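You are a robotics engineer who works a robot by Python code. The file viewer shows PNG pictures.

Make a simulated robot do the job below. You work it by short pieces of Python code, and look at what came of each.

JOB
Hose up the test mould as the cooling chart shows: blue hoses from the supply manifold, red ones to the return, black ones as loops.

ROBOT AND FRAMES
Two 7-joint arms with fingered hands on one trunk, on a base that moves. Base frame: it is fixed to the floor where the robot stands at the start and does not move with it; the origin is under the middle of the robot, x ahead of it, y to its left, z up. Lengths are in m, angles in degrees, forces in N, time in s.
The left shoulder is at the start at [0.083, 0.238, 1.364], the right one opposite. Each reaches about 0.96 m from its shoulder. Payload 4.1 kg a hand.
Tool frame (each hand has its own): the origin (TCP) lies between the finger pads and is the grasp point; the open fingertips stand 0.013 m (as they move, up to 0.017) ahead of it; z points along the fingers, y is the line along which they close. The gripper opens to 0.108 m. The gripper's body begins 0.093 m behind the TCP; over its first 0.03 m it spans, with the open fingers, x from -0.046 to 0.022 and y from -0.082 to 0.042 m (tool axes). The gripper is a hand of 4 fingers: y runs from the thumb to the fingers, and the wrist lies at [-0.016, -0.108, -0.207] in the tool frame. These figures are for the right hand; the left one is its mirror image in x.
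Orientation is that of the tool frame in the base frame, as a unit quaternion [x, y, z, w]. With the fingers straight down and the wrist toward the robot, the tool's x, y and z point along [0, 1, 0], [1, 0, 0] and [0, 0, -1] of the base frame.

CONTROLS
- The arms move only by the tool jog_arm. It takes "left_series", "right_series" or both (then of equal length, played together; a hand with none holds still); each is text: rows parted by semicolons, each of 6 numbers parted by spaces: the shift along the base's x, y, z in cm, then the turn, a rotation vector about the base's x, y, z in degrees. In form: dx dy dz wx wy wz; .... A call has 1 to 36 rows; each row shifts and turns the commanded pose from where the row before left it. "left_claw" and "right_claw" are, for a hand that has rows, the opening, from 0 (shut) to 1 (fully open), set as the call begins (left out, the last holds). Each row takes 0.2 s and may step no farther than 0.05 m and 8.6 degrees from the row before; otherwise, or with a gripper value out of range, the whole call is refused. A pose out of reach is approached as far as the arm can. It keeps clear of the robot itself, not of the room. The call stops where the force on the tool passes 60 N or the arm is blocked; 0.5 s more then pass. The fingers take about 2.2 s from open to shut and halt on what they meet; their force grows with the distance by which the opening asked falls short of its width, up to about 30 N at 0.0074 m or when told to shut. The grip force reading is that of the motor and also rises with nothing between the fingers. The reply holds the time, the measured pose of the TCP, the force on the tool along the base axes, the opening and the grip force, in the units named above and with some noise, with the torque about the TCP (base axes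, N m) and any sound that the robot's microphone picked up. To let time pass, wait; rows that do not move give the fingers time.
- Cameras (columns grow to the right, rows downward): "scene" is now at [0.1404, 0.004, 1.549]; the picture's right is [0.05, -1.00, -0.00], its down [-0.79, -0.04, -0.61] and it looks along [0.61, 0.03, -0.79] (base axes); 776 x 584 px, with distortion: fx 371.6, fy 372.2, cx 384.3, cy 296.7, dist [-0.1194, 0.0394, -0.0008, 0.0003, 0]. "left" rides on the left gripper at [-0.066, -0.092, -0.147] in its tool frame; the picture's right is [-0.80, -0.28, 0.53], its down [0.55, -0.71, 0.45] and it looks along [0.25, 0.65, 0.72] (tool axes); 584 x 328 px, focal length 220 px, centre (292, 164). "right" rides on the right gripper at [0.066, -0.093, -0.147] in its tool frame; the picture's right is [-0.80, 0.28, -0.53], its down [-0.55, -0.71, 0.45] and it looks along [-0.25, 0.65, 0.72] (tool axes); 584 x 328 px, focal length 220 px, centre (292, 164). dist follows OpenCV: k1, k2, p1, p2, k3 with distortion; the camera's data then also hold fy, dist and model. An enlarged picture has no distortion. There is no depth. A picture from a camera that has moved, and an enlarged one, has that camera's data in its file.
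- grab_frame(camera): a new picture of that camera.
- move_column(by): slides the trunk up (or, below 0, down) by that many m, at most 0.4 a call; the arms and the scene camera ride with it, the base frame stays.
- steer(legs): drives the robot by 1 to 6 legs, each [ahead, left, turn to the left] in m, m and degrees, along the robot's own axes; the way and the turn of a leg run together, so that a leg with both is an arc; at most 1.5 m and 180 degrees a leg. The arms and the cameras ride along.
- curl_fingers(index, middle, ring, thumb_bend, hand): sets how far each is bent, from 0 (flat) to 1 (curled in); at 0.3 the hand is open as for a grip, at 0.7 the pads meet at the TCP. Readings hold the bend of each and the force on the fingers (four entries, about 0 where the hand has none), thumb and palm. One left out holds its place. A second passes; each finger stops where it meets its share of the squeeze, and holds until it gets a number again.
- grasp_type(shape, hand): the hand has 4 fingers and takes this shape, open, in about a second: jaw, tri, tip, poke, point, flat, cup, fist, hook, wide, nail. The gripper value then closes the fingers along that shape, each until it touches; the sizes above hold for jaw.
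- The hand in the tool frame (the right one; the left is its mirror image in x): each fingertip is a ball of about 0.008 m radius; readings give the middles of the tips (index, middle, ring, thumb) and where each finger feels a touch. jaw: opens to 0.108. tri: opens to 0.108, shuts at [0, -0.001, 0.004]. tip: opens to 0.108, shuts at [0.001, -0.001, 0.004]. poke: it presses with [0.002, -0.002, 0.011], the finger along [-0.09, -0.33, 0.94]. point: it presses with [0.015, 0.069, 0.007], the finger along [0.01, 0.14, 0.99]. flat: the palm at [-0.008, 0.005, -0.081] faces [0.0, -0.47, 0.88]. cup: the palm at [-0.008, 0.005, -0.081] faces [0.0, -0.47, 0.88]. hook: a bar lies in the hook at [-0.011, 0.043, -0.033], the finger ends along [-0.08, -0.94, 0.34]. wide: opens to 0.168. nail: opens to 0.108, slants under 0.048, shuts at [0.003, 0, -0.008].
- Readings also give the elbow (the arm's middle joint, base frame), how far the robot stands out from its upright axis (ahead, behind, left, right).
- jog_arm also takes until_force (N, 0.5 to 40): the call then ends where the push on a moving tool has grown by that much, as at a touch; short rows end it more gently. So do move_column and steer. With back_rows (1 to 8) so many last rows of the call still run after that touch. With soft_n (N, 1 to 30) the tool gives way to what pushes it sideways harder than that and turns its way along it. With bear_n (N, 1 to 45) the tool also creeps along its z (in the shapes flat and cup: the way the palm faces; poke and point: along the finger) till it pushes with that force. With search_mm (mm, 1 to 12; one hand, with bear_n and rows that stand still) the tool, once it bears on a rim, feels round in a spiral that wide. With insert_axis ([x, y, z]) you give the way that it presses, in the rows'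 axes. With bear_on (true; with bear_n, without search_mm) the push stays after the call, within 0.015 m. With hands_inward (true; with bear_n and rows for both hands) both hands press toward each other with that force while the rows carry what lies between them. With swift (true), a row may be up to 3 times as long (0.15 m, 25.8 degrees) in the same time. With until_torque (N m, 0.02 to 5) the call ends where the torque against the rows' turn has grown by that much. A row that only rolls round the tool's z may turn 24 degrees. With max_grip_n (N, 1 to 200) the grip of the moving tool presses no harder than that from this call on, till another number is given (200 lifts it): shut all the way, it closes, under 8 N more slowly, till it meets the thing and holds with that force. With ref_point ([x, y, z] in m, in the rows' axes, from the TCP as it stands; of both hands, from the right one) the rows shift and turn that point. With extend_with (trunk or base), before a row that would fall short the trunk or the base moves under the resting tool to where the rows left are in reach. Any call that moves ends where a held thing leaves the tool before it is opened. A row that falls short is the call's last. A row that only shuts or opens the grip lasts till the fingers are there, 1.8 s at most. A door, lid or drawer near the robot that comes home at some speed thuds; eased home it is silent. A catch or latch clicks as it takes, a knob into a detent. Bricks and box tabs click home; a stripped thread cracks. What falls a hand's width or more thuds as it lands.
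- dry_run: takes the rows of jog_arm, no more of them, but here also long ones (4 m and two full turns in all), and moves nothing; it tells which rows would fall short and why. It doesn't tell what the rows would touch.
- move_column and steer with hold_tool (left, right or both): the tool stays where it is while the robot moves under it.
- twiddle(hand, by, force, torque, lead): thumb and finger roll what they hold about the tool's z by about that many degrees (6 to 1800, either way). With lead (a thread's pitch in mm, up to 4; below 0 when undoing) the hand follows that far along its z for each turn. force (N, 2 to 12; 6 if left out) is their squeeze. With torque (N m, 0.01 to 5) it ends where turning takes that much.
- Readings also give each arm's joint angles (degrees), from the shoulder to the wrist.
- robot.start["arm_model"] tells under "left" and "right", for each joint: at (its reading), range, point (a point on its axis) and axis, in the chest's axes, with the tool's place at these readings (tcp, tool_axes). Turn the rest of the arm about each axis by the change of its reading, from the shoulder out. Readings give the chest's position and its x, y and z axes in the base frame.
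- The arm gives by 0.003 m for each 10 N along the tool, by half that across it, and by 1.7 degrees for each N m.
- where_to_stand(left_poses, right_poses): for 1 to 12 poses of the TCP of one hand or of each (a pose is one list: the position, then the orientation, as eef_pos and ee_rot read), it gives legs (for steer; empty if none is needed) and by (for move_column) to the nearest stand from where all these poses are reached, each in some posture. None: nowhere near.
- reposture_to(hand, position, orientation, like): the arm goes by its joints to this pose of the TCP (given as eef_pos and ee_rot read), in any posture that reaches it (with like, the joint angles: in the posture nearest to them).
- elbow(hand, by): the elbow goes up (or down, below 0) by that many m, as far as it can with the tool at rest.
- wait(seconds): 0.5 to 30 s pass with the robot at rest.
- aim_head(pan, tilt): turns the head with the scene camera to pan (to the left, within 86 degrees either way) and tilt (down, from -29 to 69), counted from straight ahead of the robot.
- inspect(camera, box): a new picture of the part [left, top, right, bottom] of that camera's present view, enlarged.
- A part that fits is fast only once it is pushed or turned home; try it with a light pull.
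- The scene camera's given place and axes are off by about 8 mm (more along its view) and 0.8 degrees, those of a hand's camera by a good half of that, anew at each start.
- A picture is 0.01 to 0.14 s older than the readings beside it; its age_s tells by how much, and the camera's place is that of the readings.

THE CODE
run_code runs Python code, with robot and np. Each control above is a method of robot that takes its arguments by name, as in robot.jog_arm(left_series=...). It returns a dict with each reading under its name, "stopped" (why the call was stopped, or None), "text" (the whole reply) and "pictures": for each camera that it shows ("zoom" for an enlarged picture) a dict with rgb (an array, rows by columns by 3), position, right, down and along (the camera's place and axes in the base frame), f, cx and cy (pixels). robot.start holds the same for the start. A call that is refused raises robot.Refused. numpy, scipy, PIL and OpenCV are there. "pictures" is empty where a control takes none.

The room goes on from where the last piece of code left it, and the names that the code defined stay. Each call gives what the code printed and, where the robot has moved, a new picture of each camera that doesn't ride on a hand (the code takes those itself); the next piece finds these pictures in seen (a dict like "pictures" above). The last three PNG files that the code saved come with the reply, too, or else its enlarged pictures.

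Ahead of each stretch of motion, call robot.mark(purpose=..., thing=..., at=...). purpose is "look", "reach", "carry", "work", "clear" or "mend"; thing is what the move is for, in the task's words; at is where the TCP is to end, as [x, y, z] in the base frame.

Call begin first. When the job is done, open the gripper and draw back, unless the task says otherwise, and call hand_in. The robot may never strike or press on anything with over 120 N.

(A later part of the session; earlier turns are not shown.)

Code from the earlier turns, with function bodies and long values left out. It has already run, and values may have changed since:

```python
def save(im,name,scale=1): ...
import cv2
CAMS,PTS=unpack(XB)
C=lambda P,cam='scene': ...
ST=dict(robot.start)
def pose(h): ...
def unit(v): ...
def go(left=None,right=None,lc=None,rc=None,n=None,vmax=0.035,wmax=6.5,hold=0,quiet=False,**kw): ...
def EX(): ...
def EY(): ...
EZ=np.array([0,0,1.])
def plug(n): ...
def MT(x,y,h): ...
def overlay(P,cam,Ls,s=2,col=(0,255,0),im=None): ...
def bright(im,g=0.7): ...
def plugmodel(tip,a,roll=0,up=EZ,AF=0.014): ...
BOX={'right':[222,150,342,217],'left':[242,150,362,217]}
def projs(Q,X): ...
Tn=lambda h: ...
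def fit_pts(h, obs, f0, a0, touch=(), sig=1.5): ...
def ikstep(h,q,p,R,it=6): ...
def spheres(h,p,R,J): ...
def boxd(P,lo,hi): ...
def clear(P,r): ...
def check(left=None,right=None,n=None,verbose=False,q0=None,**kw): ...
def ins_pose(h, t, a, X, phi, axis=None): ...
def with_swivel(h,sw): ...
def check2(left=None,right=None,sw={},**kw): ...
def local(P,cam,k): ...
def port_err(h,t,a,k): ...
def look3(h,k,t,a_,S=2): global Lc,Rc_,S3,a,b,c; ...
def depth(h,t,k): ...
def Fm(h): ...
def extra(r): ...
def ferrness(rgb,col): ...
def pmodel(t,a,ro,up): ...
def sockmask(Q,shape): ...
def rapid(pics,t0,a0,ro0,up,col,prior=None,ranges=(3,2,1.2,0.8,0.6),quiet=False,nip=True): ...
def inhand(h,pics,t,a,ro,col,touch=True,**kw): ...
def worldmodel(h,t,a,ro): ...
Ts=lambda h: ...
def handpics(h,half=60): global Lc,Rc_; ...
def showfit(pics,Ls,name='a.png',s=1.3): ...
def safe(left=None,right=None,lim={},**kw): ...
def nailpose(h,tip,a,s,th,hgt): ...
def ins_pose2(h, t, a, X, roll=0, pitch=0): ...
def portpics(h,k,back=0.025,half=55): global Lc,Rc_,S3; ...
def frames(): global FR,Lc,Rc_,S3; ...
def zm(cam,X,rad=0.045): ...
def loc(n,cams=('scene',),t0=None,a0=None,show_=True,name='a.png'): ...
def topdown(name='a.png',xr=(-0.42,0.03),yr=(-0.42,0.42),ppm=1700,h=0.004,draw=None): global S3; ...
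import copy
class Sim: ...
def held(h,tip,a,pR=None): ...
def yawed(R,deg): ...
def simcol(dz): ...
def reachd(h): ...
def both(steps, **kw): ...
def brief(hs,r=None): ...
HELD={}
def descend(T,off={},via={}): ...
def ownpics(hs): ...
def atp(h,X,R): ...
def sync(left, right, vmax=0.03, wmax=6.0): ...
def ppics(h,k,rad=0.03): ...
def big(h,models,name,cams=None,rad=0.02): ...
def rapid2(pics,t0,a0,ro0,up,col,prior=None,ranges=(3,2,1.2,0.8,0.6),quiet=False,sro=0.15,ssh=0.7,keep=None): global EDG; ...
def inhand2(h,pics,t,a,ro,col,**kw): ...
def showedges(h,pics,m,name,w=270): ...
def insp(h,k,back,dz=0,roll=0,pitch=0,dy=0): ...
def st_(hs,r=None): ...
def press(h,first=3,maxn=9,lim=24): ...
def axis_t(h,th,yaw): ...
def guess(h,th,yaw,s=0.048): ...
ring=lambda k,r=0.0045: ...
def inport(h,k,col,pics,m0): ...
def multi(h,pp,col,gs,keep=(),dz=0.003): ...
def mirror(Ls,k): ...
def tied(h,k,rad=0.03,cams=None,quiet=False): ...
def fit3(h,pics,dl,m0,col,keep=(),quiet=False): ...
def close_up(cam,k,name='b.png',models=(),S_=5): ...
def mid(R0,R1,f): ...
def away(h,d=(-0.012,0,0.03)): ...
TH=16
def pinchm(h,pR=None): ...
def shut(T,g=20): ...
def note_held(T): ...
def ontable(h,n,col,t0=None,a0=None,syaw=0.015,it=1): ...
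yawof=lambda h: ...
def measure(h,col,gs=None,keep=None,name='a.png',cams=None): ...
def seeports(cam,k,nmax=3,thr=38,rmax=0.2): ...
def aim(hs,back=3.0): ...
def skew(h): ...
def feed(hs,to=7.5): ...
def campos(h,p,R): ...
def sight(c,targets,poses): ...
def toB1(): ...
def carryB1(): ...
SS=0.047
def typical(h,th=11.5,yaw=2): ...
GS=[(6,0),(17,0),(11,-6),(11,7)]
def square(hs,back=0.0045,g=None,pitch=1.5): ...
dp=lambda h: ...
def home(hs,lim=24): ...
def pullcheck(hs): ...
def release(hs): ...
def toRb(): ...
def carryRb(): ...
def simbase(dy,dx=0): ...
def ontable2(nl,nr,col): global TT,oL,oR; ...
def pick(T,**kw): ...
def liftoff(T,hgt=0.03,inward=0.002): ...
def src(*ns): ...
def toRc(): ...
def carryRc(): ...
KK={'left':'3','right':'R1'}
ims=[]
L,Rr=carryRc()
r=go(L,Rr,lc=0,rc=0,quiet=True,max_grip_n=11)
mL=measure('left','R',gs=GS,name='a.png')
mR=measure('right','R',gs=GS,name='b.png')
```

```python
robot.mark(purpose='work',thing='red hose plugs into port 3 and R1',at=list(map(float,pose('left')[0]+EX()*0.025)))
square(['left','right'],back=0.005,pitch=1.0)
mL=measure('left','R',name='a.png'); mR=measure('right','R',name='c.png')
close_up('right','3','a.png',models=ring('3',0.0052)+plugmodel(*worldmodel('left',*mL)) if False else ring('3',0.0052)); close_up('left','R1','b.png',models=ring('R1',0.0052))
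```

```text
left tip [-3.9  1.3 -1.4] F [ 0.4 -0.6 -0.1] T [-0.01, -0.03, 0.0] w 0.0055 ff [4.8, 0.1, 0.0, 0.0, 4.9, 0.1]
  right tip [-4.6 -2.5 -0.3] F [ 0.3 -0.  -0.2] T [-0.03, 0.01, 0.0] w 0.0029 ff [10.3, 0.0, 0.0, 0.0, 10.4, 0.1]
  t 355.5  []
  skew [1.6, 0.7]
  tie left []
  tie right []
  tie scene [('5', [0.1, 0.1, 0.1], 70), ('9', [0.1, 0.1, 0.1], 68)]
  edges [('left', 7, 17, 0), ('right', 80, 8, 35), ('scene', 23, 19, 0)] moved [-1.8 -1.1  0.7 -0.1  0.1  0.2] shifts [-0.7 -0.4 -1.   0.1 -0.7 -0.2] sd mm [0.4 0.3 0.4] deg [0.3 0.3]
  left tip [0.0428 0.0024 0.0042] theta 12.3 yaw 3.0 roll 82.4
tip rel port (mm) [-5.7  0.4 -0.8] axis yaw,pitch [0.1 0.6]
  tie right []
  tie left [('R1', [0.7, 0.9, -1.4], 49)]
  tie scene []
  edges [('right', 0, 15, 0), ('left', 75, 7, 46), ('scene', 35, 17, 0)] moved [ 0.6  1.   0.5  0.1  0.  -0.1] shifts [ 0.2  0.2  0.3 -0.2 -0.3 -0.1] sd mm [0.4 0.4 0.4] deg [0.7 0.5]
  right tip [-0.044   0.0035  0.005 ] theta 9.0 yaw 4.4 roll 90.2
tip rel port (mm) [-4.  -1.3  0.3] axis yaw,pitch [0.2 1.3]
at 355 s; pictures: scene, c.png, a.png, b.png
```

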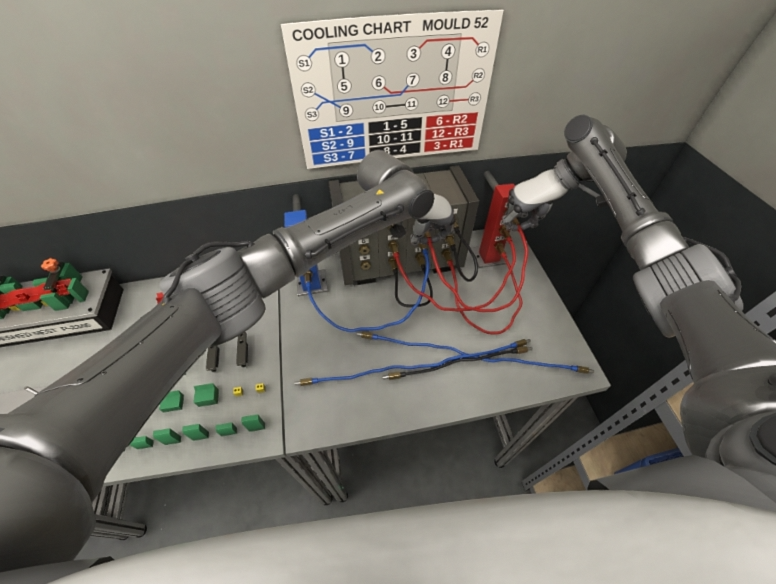

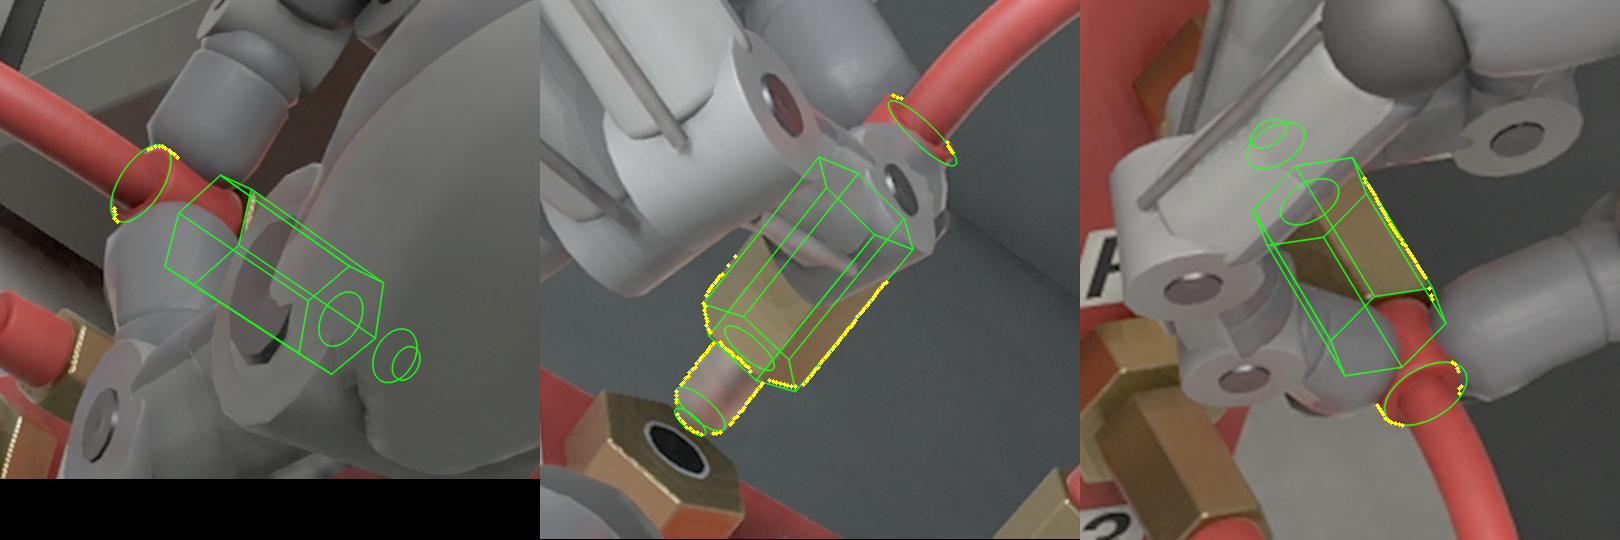

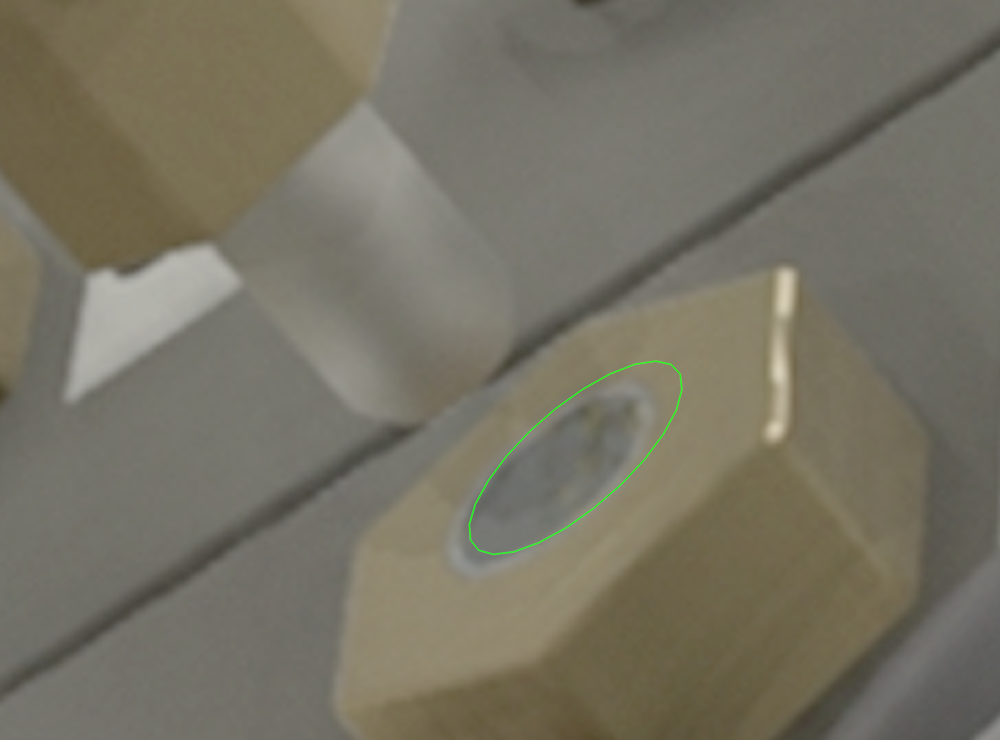

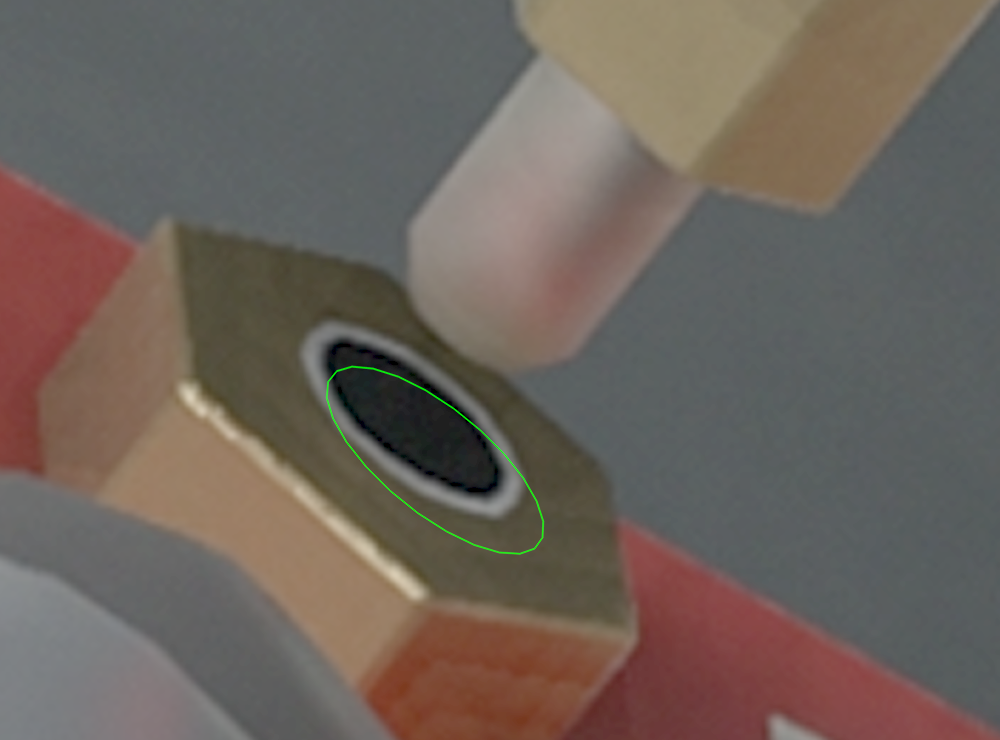

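```python
mL=list(mL); mL[0]=mL[0]+pose('left')[1].inv().apply(EZ*0.0011)
HELD['left']=mL; HELD['right']=mR
def home(hs,lim=24,ff={'right':(1.2,0.4),'left':(0,-0.2)}):
    # press home; steer against the arm's sideways give so that the plug stays square
    hs=list(hs)
    S={h:[(max(8.5-dp(h),0.5)*f,0,0) for f in (0.6,0.4)] for h in hs}
    r=both(S,**{h+'_claw':0 for h in hs}); n=0
    def lat(h,g=0.6):
        d=depth(h,HELD[h][0],KK[h]); return np.clip(-g*d[1:],-1.5,1.5)
    r=both({h:[(1,*lat(h,0.5)),(2,ff[h][0]/2,ff[h][1]/2),(2,ff[h][0]/2,ff[h][1]/2)] for h in hs},**{h+'_claw':0 for h in hs},max_grip_n=40); st_(hs,r); n+=r['text'].count('snap')
    for i in range(8):
        todo=sorted(hs,key=dp)[:len(hs)-n]; todo=[h for h in todo if -Fm(h)[0]<lim]
        if not todo: break
        r=both({h:[(2.4,*lat(h))] for h in todo},**{h+'_claw':0 for h in todo}); st_(hs,r); n+=r['text'].count('snap')
    return n
ok=feed(['left','right'],to=6.5); print(ok)
mL=measure('left','R',keep=(),name='a.png'); mR=measure('right','R',keep=(),name='b.png')
close_up('right','3','a.png'); close_up('left','R1','b.png')
```

```text
left tip [5.1 0.  1.3] F [-1.1  0.8  0.3] T [-0.03, 0.01, 0.04] w 0.0045 ff [7.3, 0.0, 0.0, 0.0, 10.0, 0.1]
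  right tip [4.6 1.9 2. ] F [-2.3 -0.4 -0.1] T [0.0, -0.02, 0.0] w 0.0026 ff [5.4, 0.0, 0.0, 0.1, 9.5, 0.1]
  t 357.4 stopped in row 5 (left hand): the force  []
  skew [np.float64(3.0), np.float64(0.7)]
{'left': np.True_, 'right': np.True_}
  tie left []
  tie right []
  tie scene [('5', [0.0, 0.1, 0.0], 69), ('9', [-0.0, 0.0, -0.0], 67)]
  edges [('left', 7, 17, 0), ('right', 83, 7, 0), ('scene', 14, 18, 0)] moved [-0.5  1.4 -1.5  1.1 -1.3  0.6] shifts [0.4 0.2 0.3 0.2 0.  0.1] sd mm [0.4 0.3 0.4] deg [0.4 0.5]
  left tip [0.0425 0.0023 0.003 ] theta 10.1 yaw 5.0 roll 86.0
tip rel port (mm) [4.6 0.1 1.3] axis yaw,pitch [-1.8  2.8]
  tie right []
  tie left []
  tie scene []
  edges [('right', 2, 0, 0), ('left', 88, 15, 0), ('scene', 33, 22, 0)] moved [-1.7  0.2  0.6 -2.1 -1.8  0.4] shifts [-0.   0.   0.3  0.  -0.1 -0.2] sd mm [0.4 0.4 0.4] deg [0.7 0.5]
  right tip [-0.0421  0.0012  0.0062] theta 12.2 yaw 0.9 roll 92.5
tip rel port (mm) [ 2.8 -0.4  0.4] axis yaw,pitch [-3.4 -1.9]
at 357 s; pictures: scene, a.png, b.png
```

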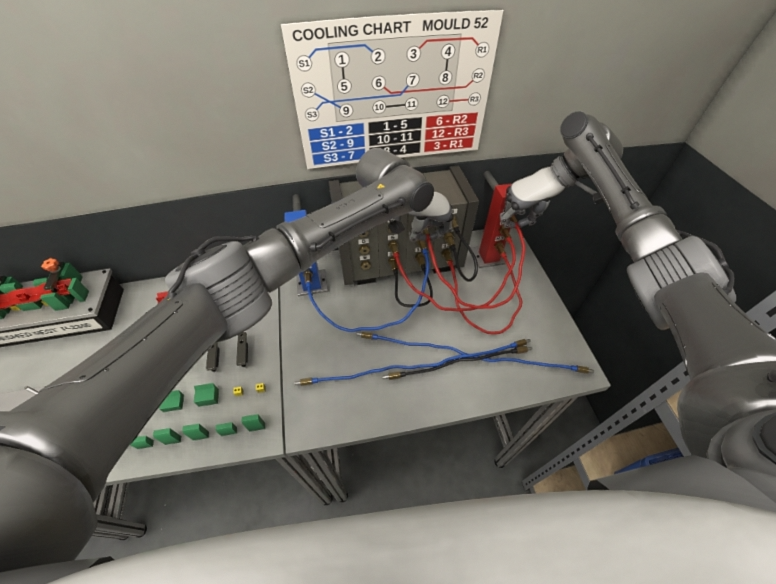

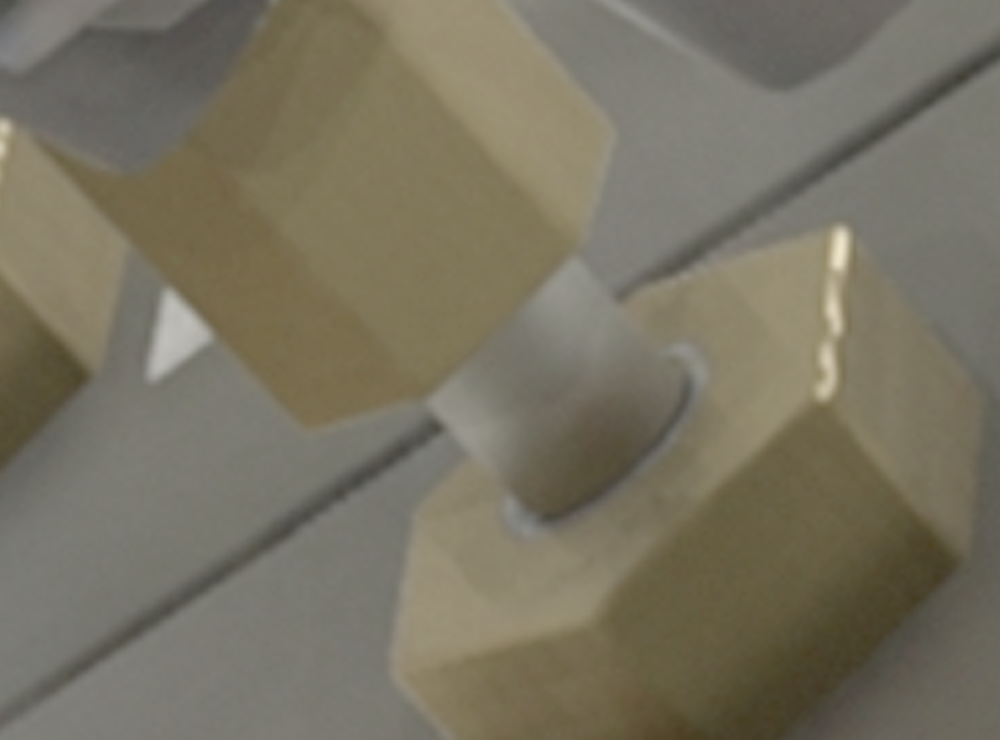

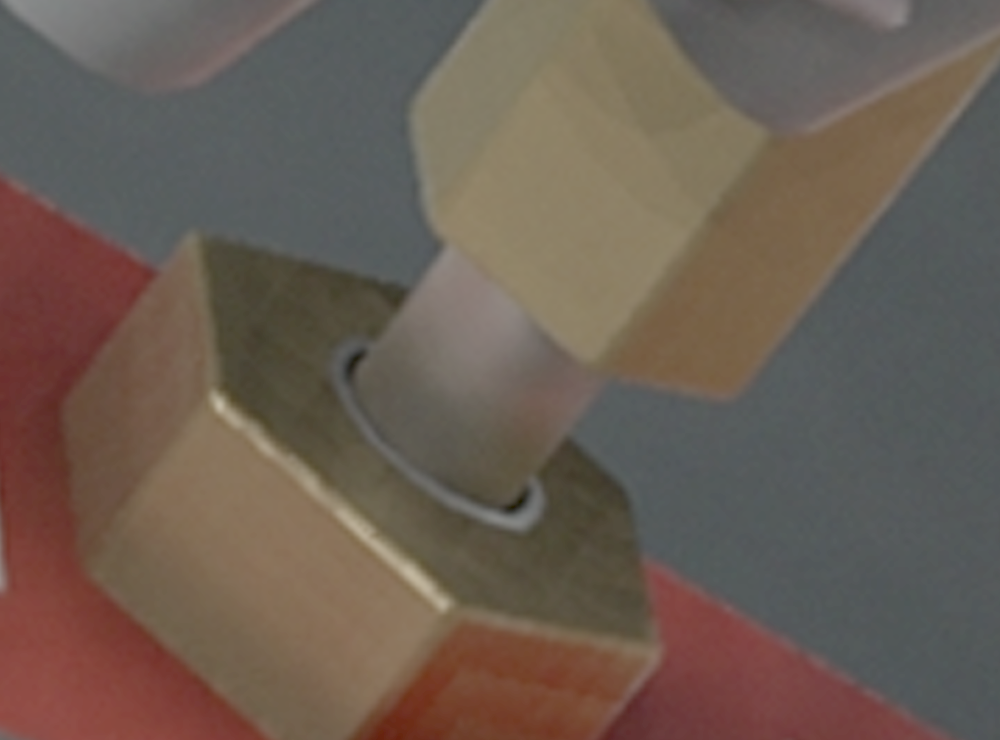

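```python
def inbore(h,m):
    p,R=pose(h); A=R.apply(m[1]); d=depth(h,m[0],KK[h])
    X=PTS[KK[h]]+EX()*d[0]/1000-0.044*(EY()*(A@EY())+EZ*A[2])
    HELD[h]=[R.inv().apply(X-p),R.inv().apply(EX()),m[2]]; print(h,'tail off',depth(h,HELD[h][0],KK[h]).round(1))
inbore('left',mL); inbore('right',mR)
n=home(['left','right'],ff={'right':(0.6,0.2),'left':(0,0)}); print('snaps',n)
if n>=2: print(pullcheck(['left','right']))
close_up('right','3','a.png'); close_up('left','R1','b.png')
```

```text
left tail off [ 4.6  1.4 -2.2]
right tail off [2.8 2.6 1.4]
  left tip [ 8.7  0.4 -2.2] F [-11.4   2.7  -2.4] T [0.02, 0.04, 0.12] w 0.0028 ff [25.6, 0.0, 0.0, 0.1, 37.9, 0.0]
  right tip [10.2 -0.3  0.6] F [-14.1  -2.5  -1. ] T [0.0, 0.02, -0.1] w 0.0025 ff [26.0, 0.0, 0.0, 0.0, 40.4, 0.0]
  t 359.4  []
  left tip [12.3 -0.  -0.6] F [-13.    3.1  -2.6] T [-0.03, 0.05, 0.12] w 0.0028 ff [25.5, 0.0, 0.0, 0.0, 39.8, 0.0]
  right tip [13.1  0.8 -1.9] F [-11.5  -4.2  -1.4] T [-0.01, -0.02, -0.16] w 0.0024 ff [24.5, 0.1, 0.1, 0.0, 42.5, 0.0]
  t 360.1  ['heard: snap']
  left tip [13.7  0.6 -0.8] F [-13.8   4.   -3.8] T [0.0, 0.06, 0.14] w 0.0027 ff [25.2, 0.0, 0.0, 0.0, 41.7, 0.0]
  right tip [13.3  0.8 -0.4] F [-9.3 -3.9 -1.4] T [0.04, -0.02, -0.17] w 0.0024 ff [24.5, 0.1, 0.0, 0.1, 41.2, 0.1]
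  t 360.9  ['heard: snap']
snaps 2
  left tip [14.4  0.1 -0.5] F [ 5.3 -1.7 -2.8] T [0.0, 0.07, -0.01] w 0.0024 ff [26.3, 0.1, 0.1, 0.0, 26.4, 0.1]
  right tip [13.3  1.2 -0.6] F [ 0.  -1.4 -1.4] T [-0.01, 0.02, -0.07] w 0.0021 ff [24.8, 0.0, 0.1, 0.0, 35.3, 0.1]
  t 362.0  []
  left tip [14.4  0.1 -0.5] F [ 3.9 -1.2 -2. ] T [-0.02, 0.04, 0.03] w 0.0024 ff [26.2, 0.0, 0.0, 0.1, 26.6, 0.0]
  right tip [13.7  2.1 -0.3] F [ 7.6 -2.8 -0.3] T [-0.01, 0.03, -0.1] w 0.0019 ff [24.1, 0.1, 0.0, 0.1, 27.8, 0.0]
  t 362.7  []
  left tip [12.5  1.9  1.2] F [ 9.  -1.5 -2.5] T [0.01, 0.04, 0.03] w 0.0023 ff [25.7, 0.1, 0.0, 0.0, 25.3, 0.0]
  right tip [13.7  2.  -0.3] F [ 5.6 -2.9 -0.6] T [-0.04, 0.02, -0.05] w 0.0017 ff [24.4, 0.1, 0.0, 0.0, 27.9, 0.0]
  t 363.4  []
{'left': True, 'right': True}
at 363 s; pictures: scene, a.png, b.png
```

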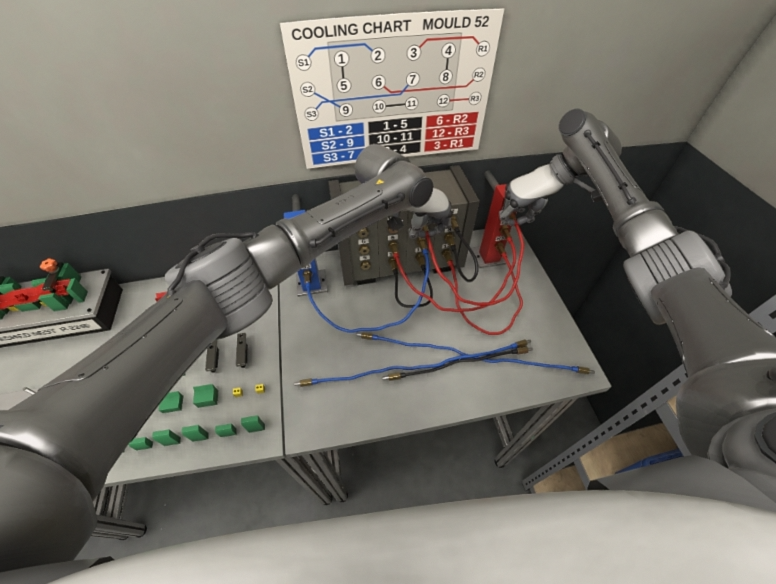

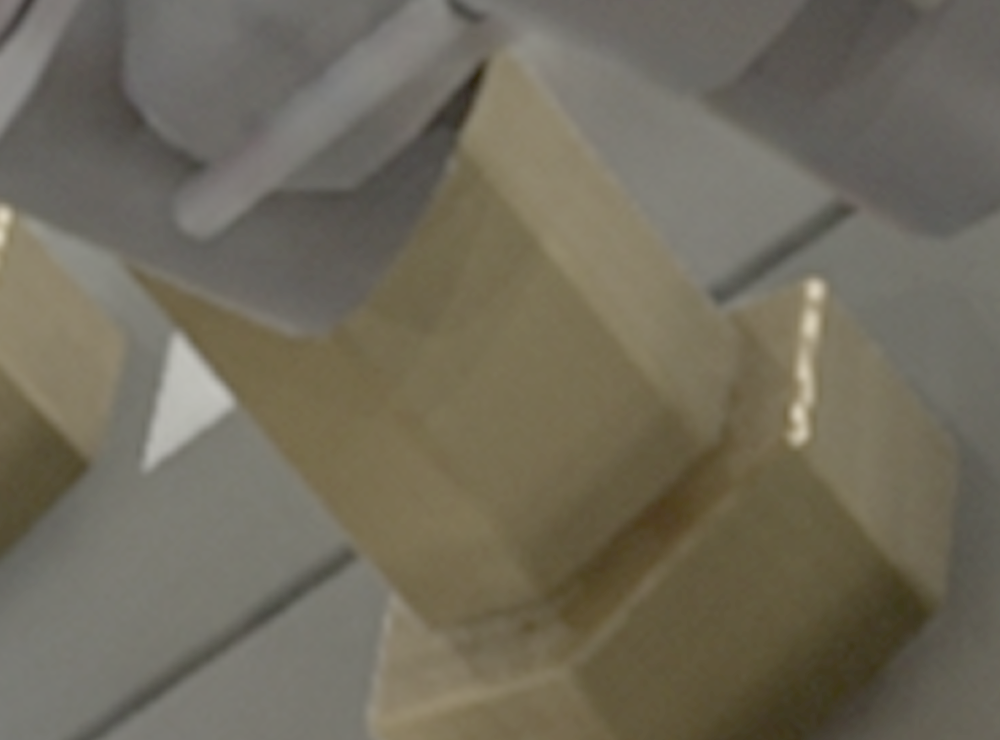

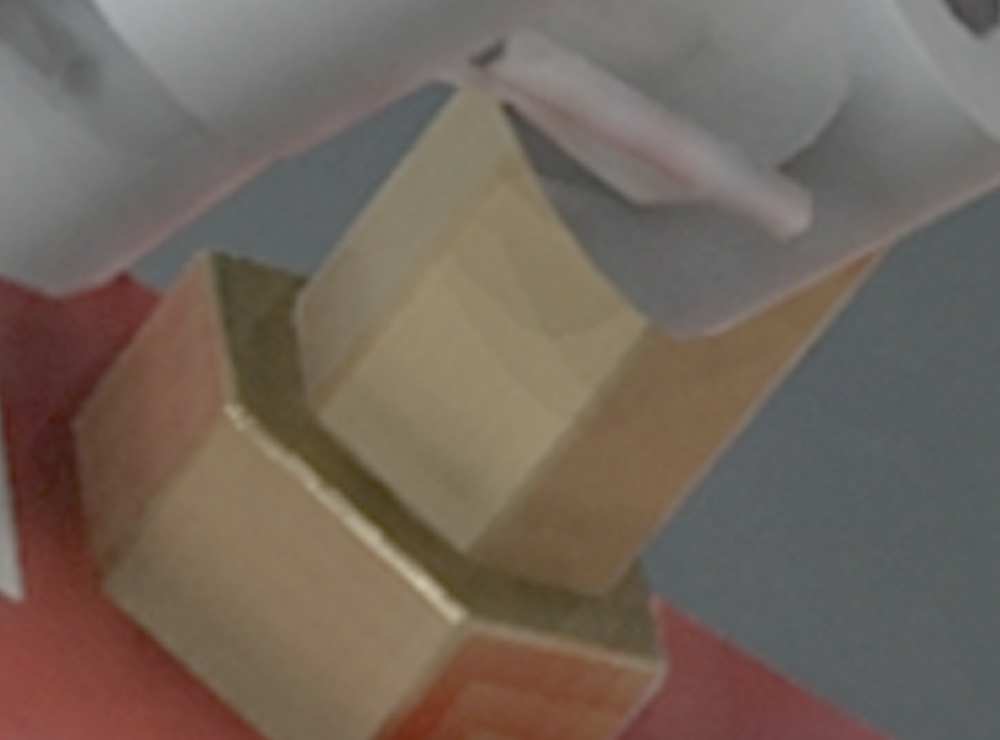

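```python
release(['left','right'])
frames(); loc('B3L',show_=False); loc('K3L',show_=False); loc('B2R',show_=False)
topdown('a.png',yr=(-0.42,0.62),ppm=1400)
print({k:np.round(v,3).tolist() if not isinstance(v,tuple) else [np.round(x,3).tolist() for x in v] for k,v in BOX.items()})
print(MT(0,0,0),EX(),EY(),MT(-0.24,0.13,0),MT(-0.24,0.5,0.18))
```

```text
left tip [10.9  0.4  0.8] F [ 0.6  0.3 -0.5] T [0.02, 0.01, 0.0] w 0.0225 ff [0.0, 0.0, 0.0, 0.0, 0.1, 0.0]
  right tip [11.   2.9 -1.3] F [ 0.6 -0.1  0.8] T [0.0, 0.01, -0.02] w 0.0227 ff [0.0, 0.1, 0.0, 0.0, 0.0, 0.0]
  t 364.6  []
plug centre [-0.2475  0.2832  0.007 ] yaw 87.7 score 424
plug centre [-0.2701  0.0886  0.007 ] yaw 88.3 score 402
plug centre [-0.3452 -0.3371  0.007 ] yaw -113.2 score 538
{'right': [222, 150, 342, 217], 'left': [242, 150, 362, 217]}
[0.7469 0.0898 0.8602] [0.999  0.0458 0.    ] [-0.0458  0.999   0.    ] [0.5012 0.2087 0.8602] [0.4843 0.5783 1.0402]
at 365 s; pictures: scene, a.png
```

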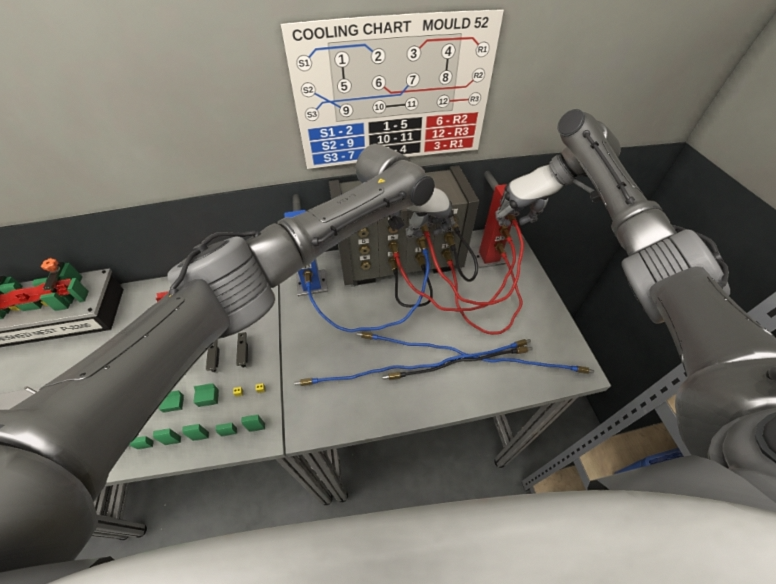

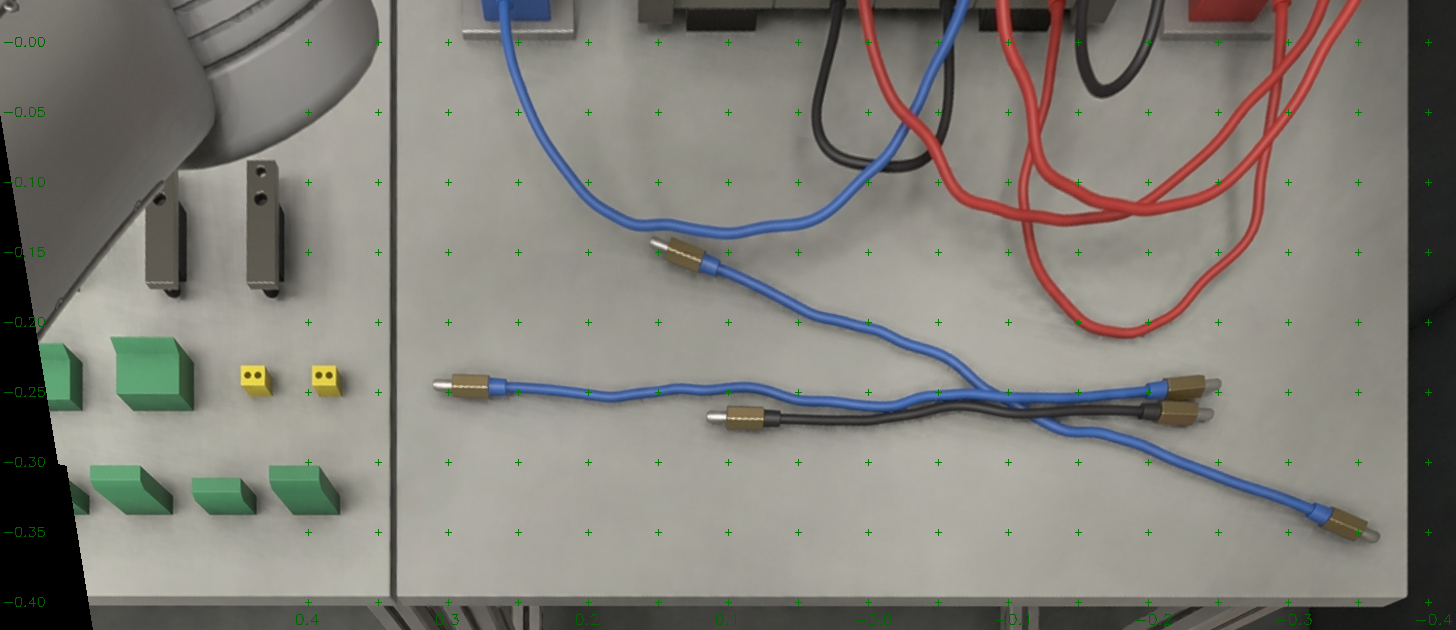

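```python
z=zm('scene',MT(-0.258,-0.08,0.005),0.1); save(bright(z['rgb'],0.6),'a.png',2)
save(bright(FR['right']['rgb'],0.7),'b.png',2)
def hosepts(P,cam,col,Xs):
    pass
def mask(rgb,col):
    r,g,b=[rgb[...,i].astype(float) for i in range(3)]; s=r+g+b+9
    return ((b-r)/s>0.15) if col=='B' else ((r-g)/s>0.2)&((r-b)/s>0.2)&((g-b)/s<0.08)
# carve the blue loop from two views
g=np.array(np.meshgrid(np.arange(-0.22,-0.06,0.002),np.arange(-0.04,0.27,0.004),np.arange(0.012,0.16,0.002))).reshape(3,-1).T
XX=MT(0,0,0)+np.outer(g[:,0],EX())+np.outer(g[:,1],EY())+np.outer(g[:,2],EZ); ok=np.ones(len(g),bool)
for cam in ('scene','right'):
    Q=C(FR[cam],cam); uv=np.round(projs(Q,XX)).astype(int); M=mask(FR[cam]['rgb'],'B'); H,W=M.shape
    ins=(uv[:,0]>=0)&(uv[:,0]<W)&(uv[:,1]>=0)&(uv[:,1]<H); v=np.zeros(len(g),bool); v[ins]=M[uv[ins,1],uv[ins,0]]; ok&=v
G=g[ok]
for y in np.arange(-0.02,0.26,0.02):
    s=G[abs(G[:,1]-y)<0.003]
    if len(s): print(round(y,2),len(s),np.median(s,0).round(3),s[:,0].min().round(3),s[:,0].max().round(3))
```

```text
-0.02 49 [-0.09  -0.02   0.116] -0.104 -0.076
0.0 11 [-0.14  -0.     0.144] -0.146 -0.126
0.02 25 [-0.15  0.02  0.08] -0.16 -0.142
0.04 15 [-0.156  0.04   0.058] -0.158 -0.152
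0.06 17 [-0.156  0.06   0.048] -0.16 -0.154
0.08 14 [-0.153  0.08   0.038] -0.158 -0.148
0.1 20 [-0.158  0.1    0.026] -0.168 -0.146
0.12 7 [-0.162  0.12   0.05 ] -0.164 -0.16
0.14 13 [-0.16   0.14   0.048] -0.162 -0.158
0.16 9 [-0.158  0.16   0.048] -0.16 -0.158
0.18 8 [-0.153  0.18   0.049] -0.156 -0.15
0.2 7 [-0.142  0.2    0.052] -0.144 -0.138
0.22 7 [-0.118  0.22   0.06 ] -0.122 -0.116
0.24 6 [-0.083  0.24   0.073] -0.092 -0.078
at 365 s; pictures: a.png, b.png
```

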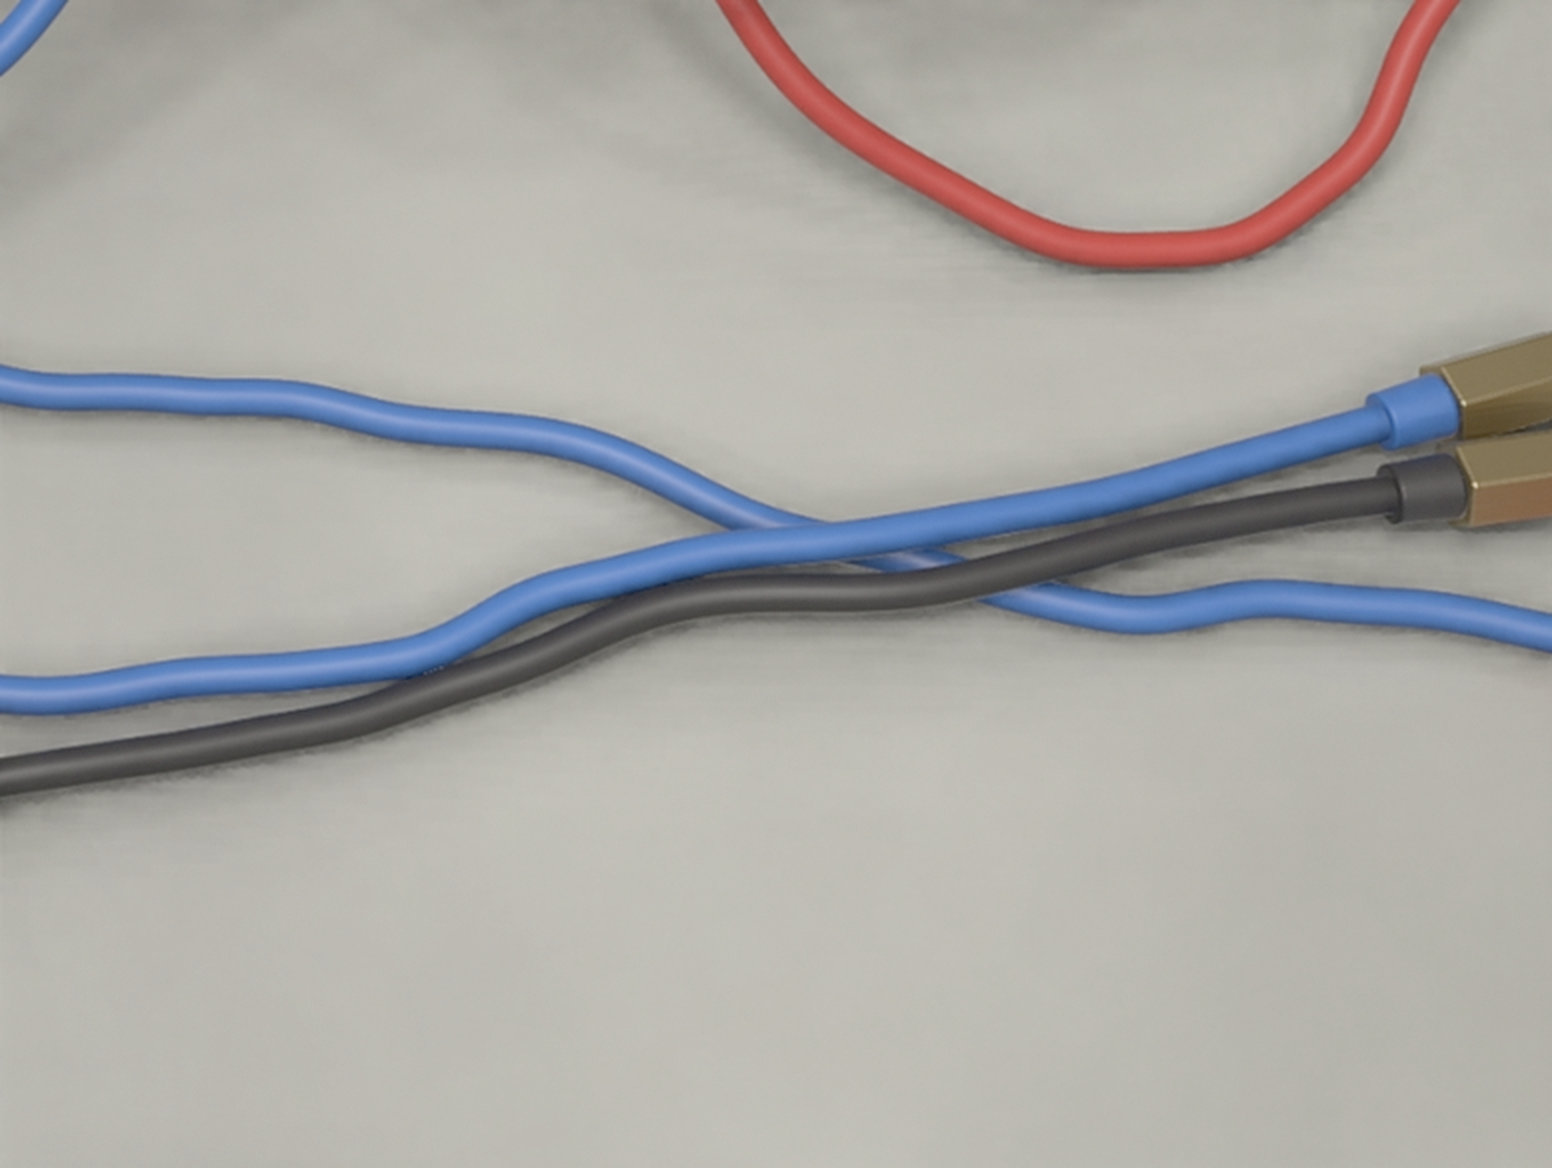

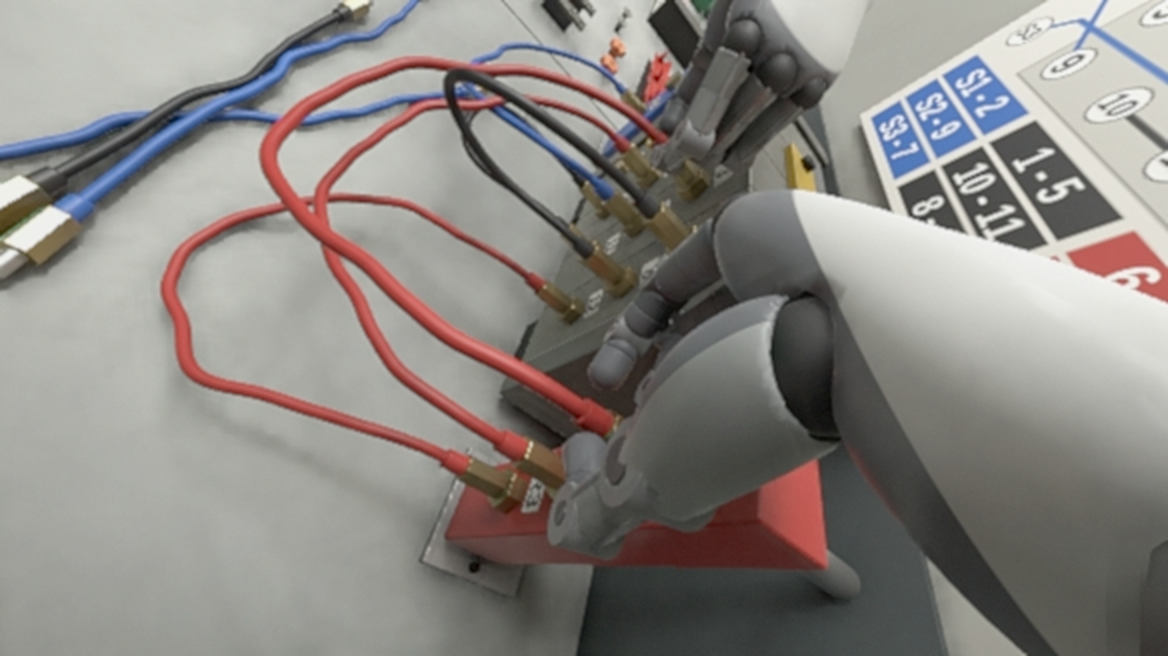

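```python
hl=nailpose('left',*plug('B3L'),SS,TH,0.026)
aR=unit(-EY()-EX()*0.04); tR=MT(-0.237,0.135,0.007)+aR*SS
hr=nailpose('right',tR,aR,SS,TH,0.026)
ROLL={'left':0,'right':10}
def toB3():
    a,b=pose('left')[1],pose('right')[1]
    L=[away('left',(-0.014,0,0.03)),atp('left',MT(-0.12,0.04,0.245),mid(a,hl[1],0.15)),atp('left',MT(-0.215,0.2,0.15),mid(a,hl[1],0.7)),(hl[0]+EZ*0.03,hl[1]),(*hl,0.015)]
    Rr=[away('right',(-0.014,0,0.03)),atp('right',MT(-0.12,-0.245,0.26),mid(b,hr[1],0.15)),atp('right',MT(-0.22,-0.19,0.26),mid(b,hr[1],0.6)),atp('right',MT(-0.28,-0.12,0.22),mid(b,hr[1],0.9)),atp('right',MT(-0.29,-0.09,0.20),hr[1])]
    return sync(L,Rr,vmax=0.035)
def dragB3():
    Rl=pose('left')[1]; a=pinchm('left')
    return [atp('left',MT(a[0]+0.006,a[1]+0.004,0.08),Rl),atp('left',MT(-0.232,0.33,0.15),Rl),atp('left',MT(-0.226,0.43,0.18),yawed(Rl,-3)),atp('left',MT(-0.225,0.52,0.185),yawed(Rl,-5))]
def carryB3():
    Rl=pose('left')[1]; Rr_=pose('right')[1]; a=pinchm('left'); b=pinchm('right')
    L=[atp('left',MT(a[0],a[1]-0.03,a[2]),yawed(Rl,-8)),atp('left',MT(-0.20,0.42,0.19),yawed(Rl,-30)),atp('left',MT(-0.14,0.31,0.185),yawed(Rl,-62)),insp('left','S2',0.035,0.02),(*insp('left','S2',0.014,0.002),0.018),(*insp('left','S2',0.010),0.005)]
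    Rr=[atp('right',MT(b[0]-0.003,b[1]+0.003,0.08),Rr_),atp('right',MT(-0.225,0.135,0.135),yawed(Rr_,25)),atp('right',MT(-0.16,0.125,0.135),yawed(Rr_,62)),insp('right','9',0.04,0.015,roll=ROLL['right'],dy=0.008),(*insp('right','9',0.014,0.001,roll=ROLL['right']),0.018),(*insp('right','9',0.010,roll=ROLL['right']),0.005)]
    return sync(L,Rr)
H0=copy.deepcopy(HELD)
for h in HELD: HELD[h]=typical(h,10.5,3)
with Sim() as s:
    s.go(*toB3())
    s.go([nailpose('left',*plug('B3L'),SS,TH,0.004)],None)
    s.go(dragB3(),None)
    print('scene sight',sight(np.array(FR['scene']['position']),[tR,tR-aR*0.05],{'right':pose('right'),'left':pose('left')}))
    s.go(None,[atp('right',MT(-0.27,0.05,0.11),hr[1]),(hr[0]+EZ*0.03,hr[1]),hr,nailpose('right',tR,aR,SS,TH,0.004)])
    s.go(*carryB3())
    PS={h:pose(h) for h in ('left','right')}
    print('left cam->9',sight(campos('left',*PS['left']),[PTS['9'],PTS['9']-EX()*0.01,PTS['9']-EX()*0.03],{'right':PS['right']}),'right cam->S2',sight(campos('right',*PS['right']),[PTS['S2'],PTS['S2']-EX()*0.01,PTS['S2']-EX()*0.03],{'left':PS['left']}))
HELD.update(H0)
```

```text
24 rows; near: {'l table': (7, 23, 11), 'l mould': (6, 0, 8), 'r mould': (44, 0, 8), 'r manif': (1, 0, 9), 'r shelf': (28, 6, 22)} ik err {'left': np.float64(0.2), 'right': np.float64(0.0)} joint margin {'left': (22, np.int64(6)), 'right': (5, np.int64(4))} TCP gap max 0.432
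   left end q [ 16.  21. -64. 102. -19. -89.  66.] elbow [0.193 0.587 1.072]
   right end q [   4.   24.  -31.  136.  -13. -102.   29.] elbow [ 0.119 -0.135  1.068]
2 rows; near: {'l table': (-9, 1, 11)} ik err {'left': np.float64(0.2), 'right': np.float64(0.0)} joint margin {'left': (27, np.int64(6)), 'right': (8, np.int64(4))} TCP gap max 0.413
   left end q [ 16.  20. -65.  98. -20. -86.  68.] elbow [0.19  0.585 1.071]
13 rows; near: {'l table': (2, 0, 11)} ik err {'left': np.float64(0.0), 'right': np.float64(0.0)} joint margin {'left': (12, np.int64(4)), 'right': (8, np.int64(4))} TCP gap max 0.621
   left end q [  6.  55. -34. 132.   8. -80.  47.] elbow [0.124 0.788 1.193]
scene sight [158, 188]
12 rows; near: {'r table': (-9, 11, 11)} ik err {'left': np.float64(0.0), 'right': np.float64(0.0)} joint margin {'left': (12, np.int64(4)), 'right': (9, np.int64(4))} TCP gap max 0.608
   right end q [ 10.   3. -53.  87. -31. -81.  54.] elbow [0.153 0.013 1.047]
25 rows; near: {'l manif': (17, 24, 10), 'r table': (0, 0, 11), 'r mould': (22, 24, 10), 'arms': (20, 20, [2, 7])} ik err {'left': np.float64(0.2), 'right': np.float64(0.1)} joint margin {'left': (11, np.int64(4)), 'right': (24, np.int64(6))} TCP gap max 0.421
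   left end q [ 53.  39. -63.  87.  79. -48. -39.] elbow [0.384 0.655 1.268]
   right end q [ 50.  24. -56.  74.  65. -60. -46.] elbow [ 0.387 -0.078  1.213]
left cam->9 [-4, -3, -6] right cam->S2 [12, 9, 2]
at 365 s; pictures: none, as the robot has not moved
```

```python
def toB3():
    a,b=pose('left')[1],pose('right')[1]
    L=[away('left',(-0.014,0,0.03)),atp('left',MT(-0.12,0.04,0.245),mid(a,hl[1],0.15)),atp('left',MT(-0.215,0.2,0.15),mid(a,hl[1],0.7)),(hl[0]+EZ*0.03,hl[1]),(*hl,0.015)]
    Rr=[away('right',(-0.014,0,0.03)),atp('right',MT(-0.12,-0.245,0.26),mid(b,hr[1],0.15)),atp('right',MT(-0.235,-0.19,0.235),mid(b,hr[1],0.6)),atp('right',MT(-0.27,-0.11,0.16),mid(b,hr[1],0.9)),atp('right',MT(-0.272,-0.075,0.125),hr[1])]
    return sync(L,Rr,vmax=0.035)
L,Rr=toB3(); safe(L,Rr,lim={'mould':-5,'manif':-5})
robot.mark(purpose='reach',thing='blue hose for S2-9',at=list(map(float,hl[0])))
r=go(L,Rr,lc=0.2,rc=0.2,quiet=True); brief(['left','right'],r)
print(ST['left_elbow'],ST['right_elbow'],ST['left_joint angles'],ST['right_joint angles'])
frames(); oL=ontable('left','B3L','B'); TT={'left':oL[:2]}
save(bright(overlay(oL[3][0][0],'left',plugmodel(*oL[:3]),1.4),0.6),'a.png')
```

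```text
24 rows; near: {'l table': (7, 23, 11), 'l mould': (6, 0, 8), 'r mould': (44, 0, 8), 'r manif': (1, 0, 9), 'r shelf': (28, 6, 22)} ik err {'left': np.float64(0.2), 'right': np.float64(0.0)} joint margin {'left': (22, np.int64(6)), 'right': (9, np.int64(4))} TCP gap max 0.415
   left end q [ 16.  21. -64. 102. -19. -89.  66.] elbow [0.193 0.587 1.072]
   right end q [ -2.  16. -30. 123. -20. -87.  26.] elbow [ 0.081 -0.086  1.048]
  left pinch [-247.9  264.4   26.9] h i/t 26.6 27.3 F [ 0.   0.2 -0.3] w 0.0227 ff [0.0, 0.0, 0.0, 0.0, 0.1, 0.1]
  right pinch [-271.6  -74.6  127.3] h i/t 127.9 126.8 F [-0.4 -0.1  0. ] w 0.023 ff [0.1, 0.0, 0.0, 0.1, 0.0, 0.0]
  t 370.5 None []
[0.1825, 0.5789, 1.0662] [0.0766, -0.08, 1.0464] [15.6, 19.4, -62.9, 100.6, -20.2, -88.2, 64.5] [-1.9, 15.3, -28.9, 122.2, -20.4, -85.4, 25.2]
  edges [('left', 34, 10, 0)] moved [ 0.6  1.   0.   0.   0.2 -0.2] shifts [-0. -0.] sd mm [0.2 0.4 0.2] deg [0.2 0.6]
B3L pinch pt [-247.5  265.2    7. ] yaw 87.5 roll -1  before [-248.2  264.2    7. ]
at 371 s; pictures: scene, a.png
```

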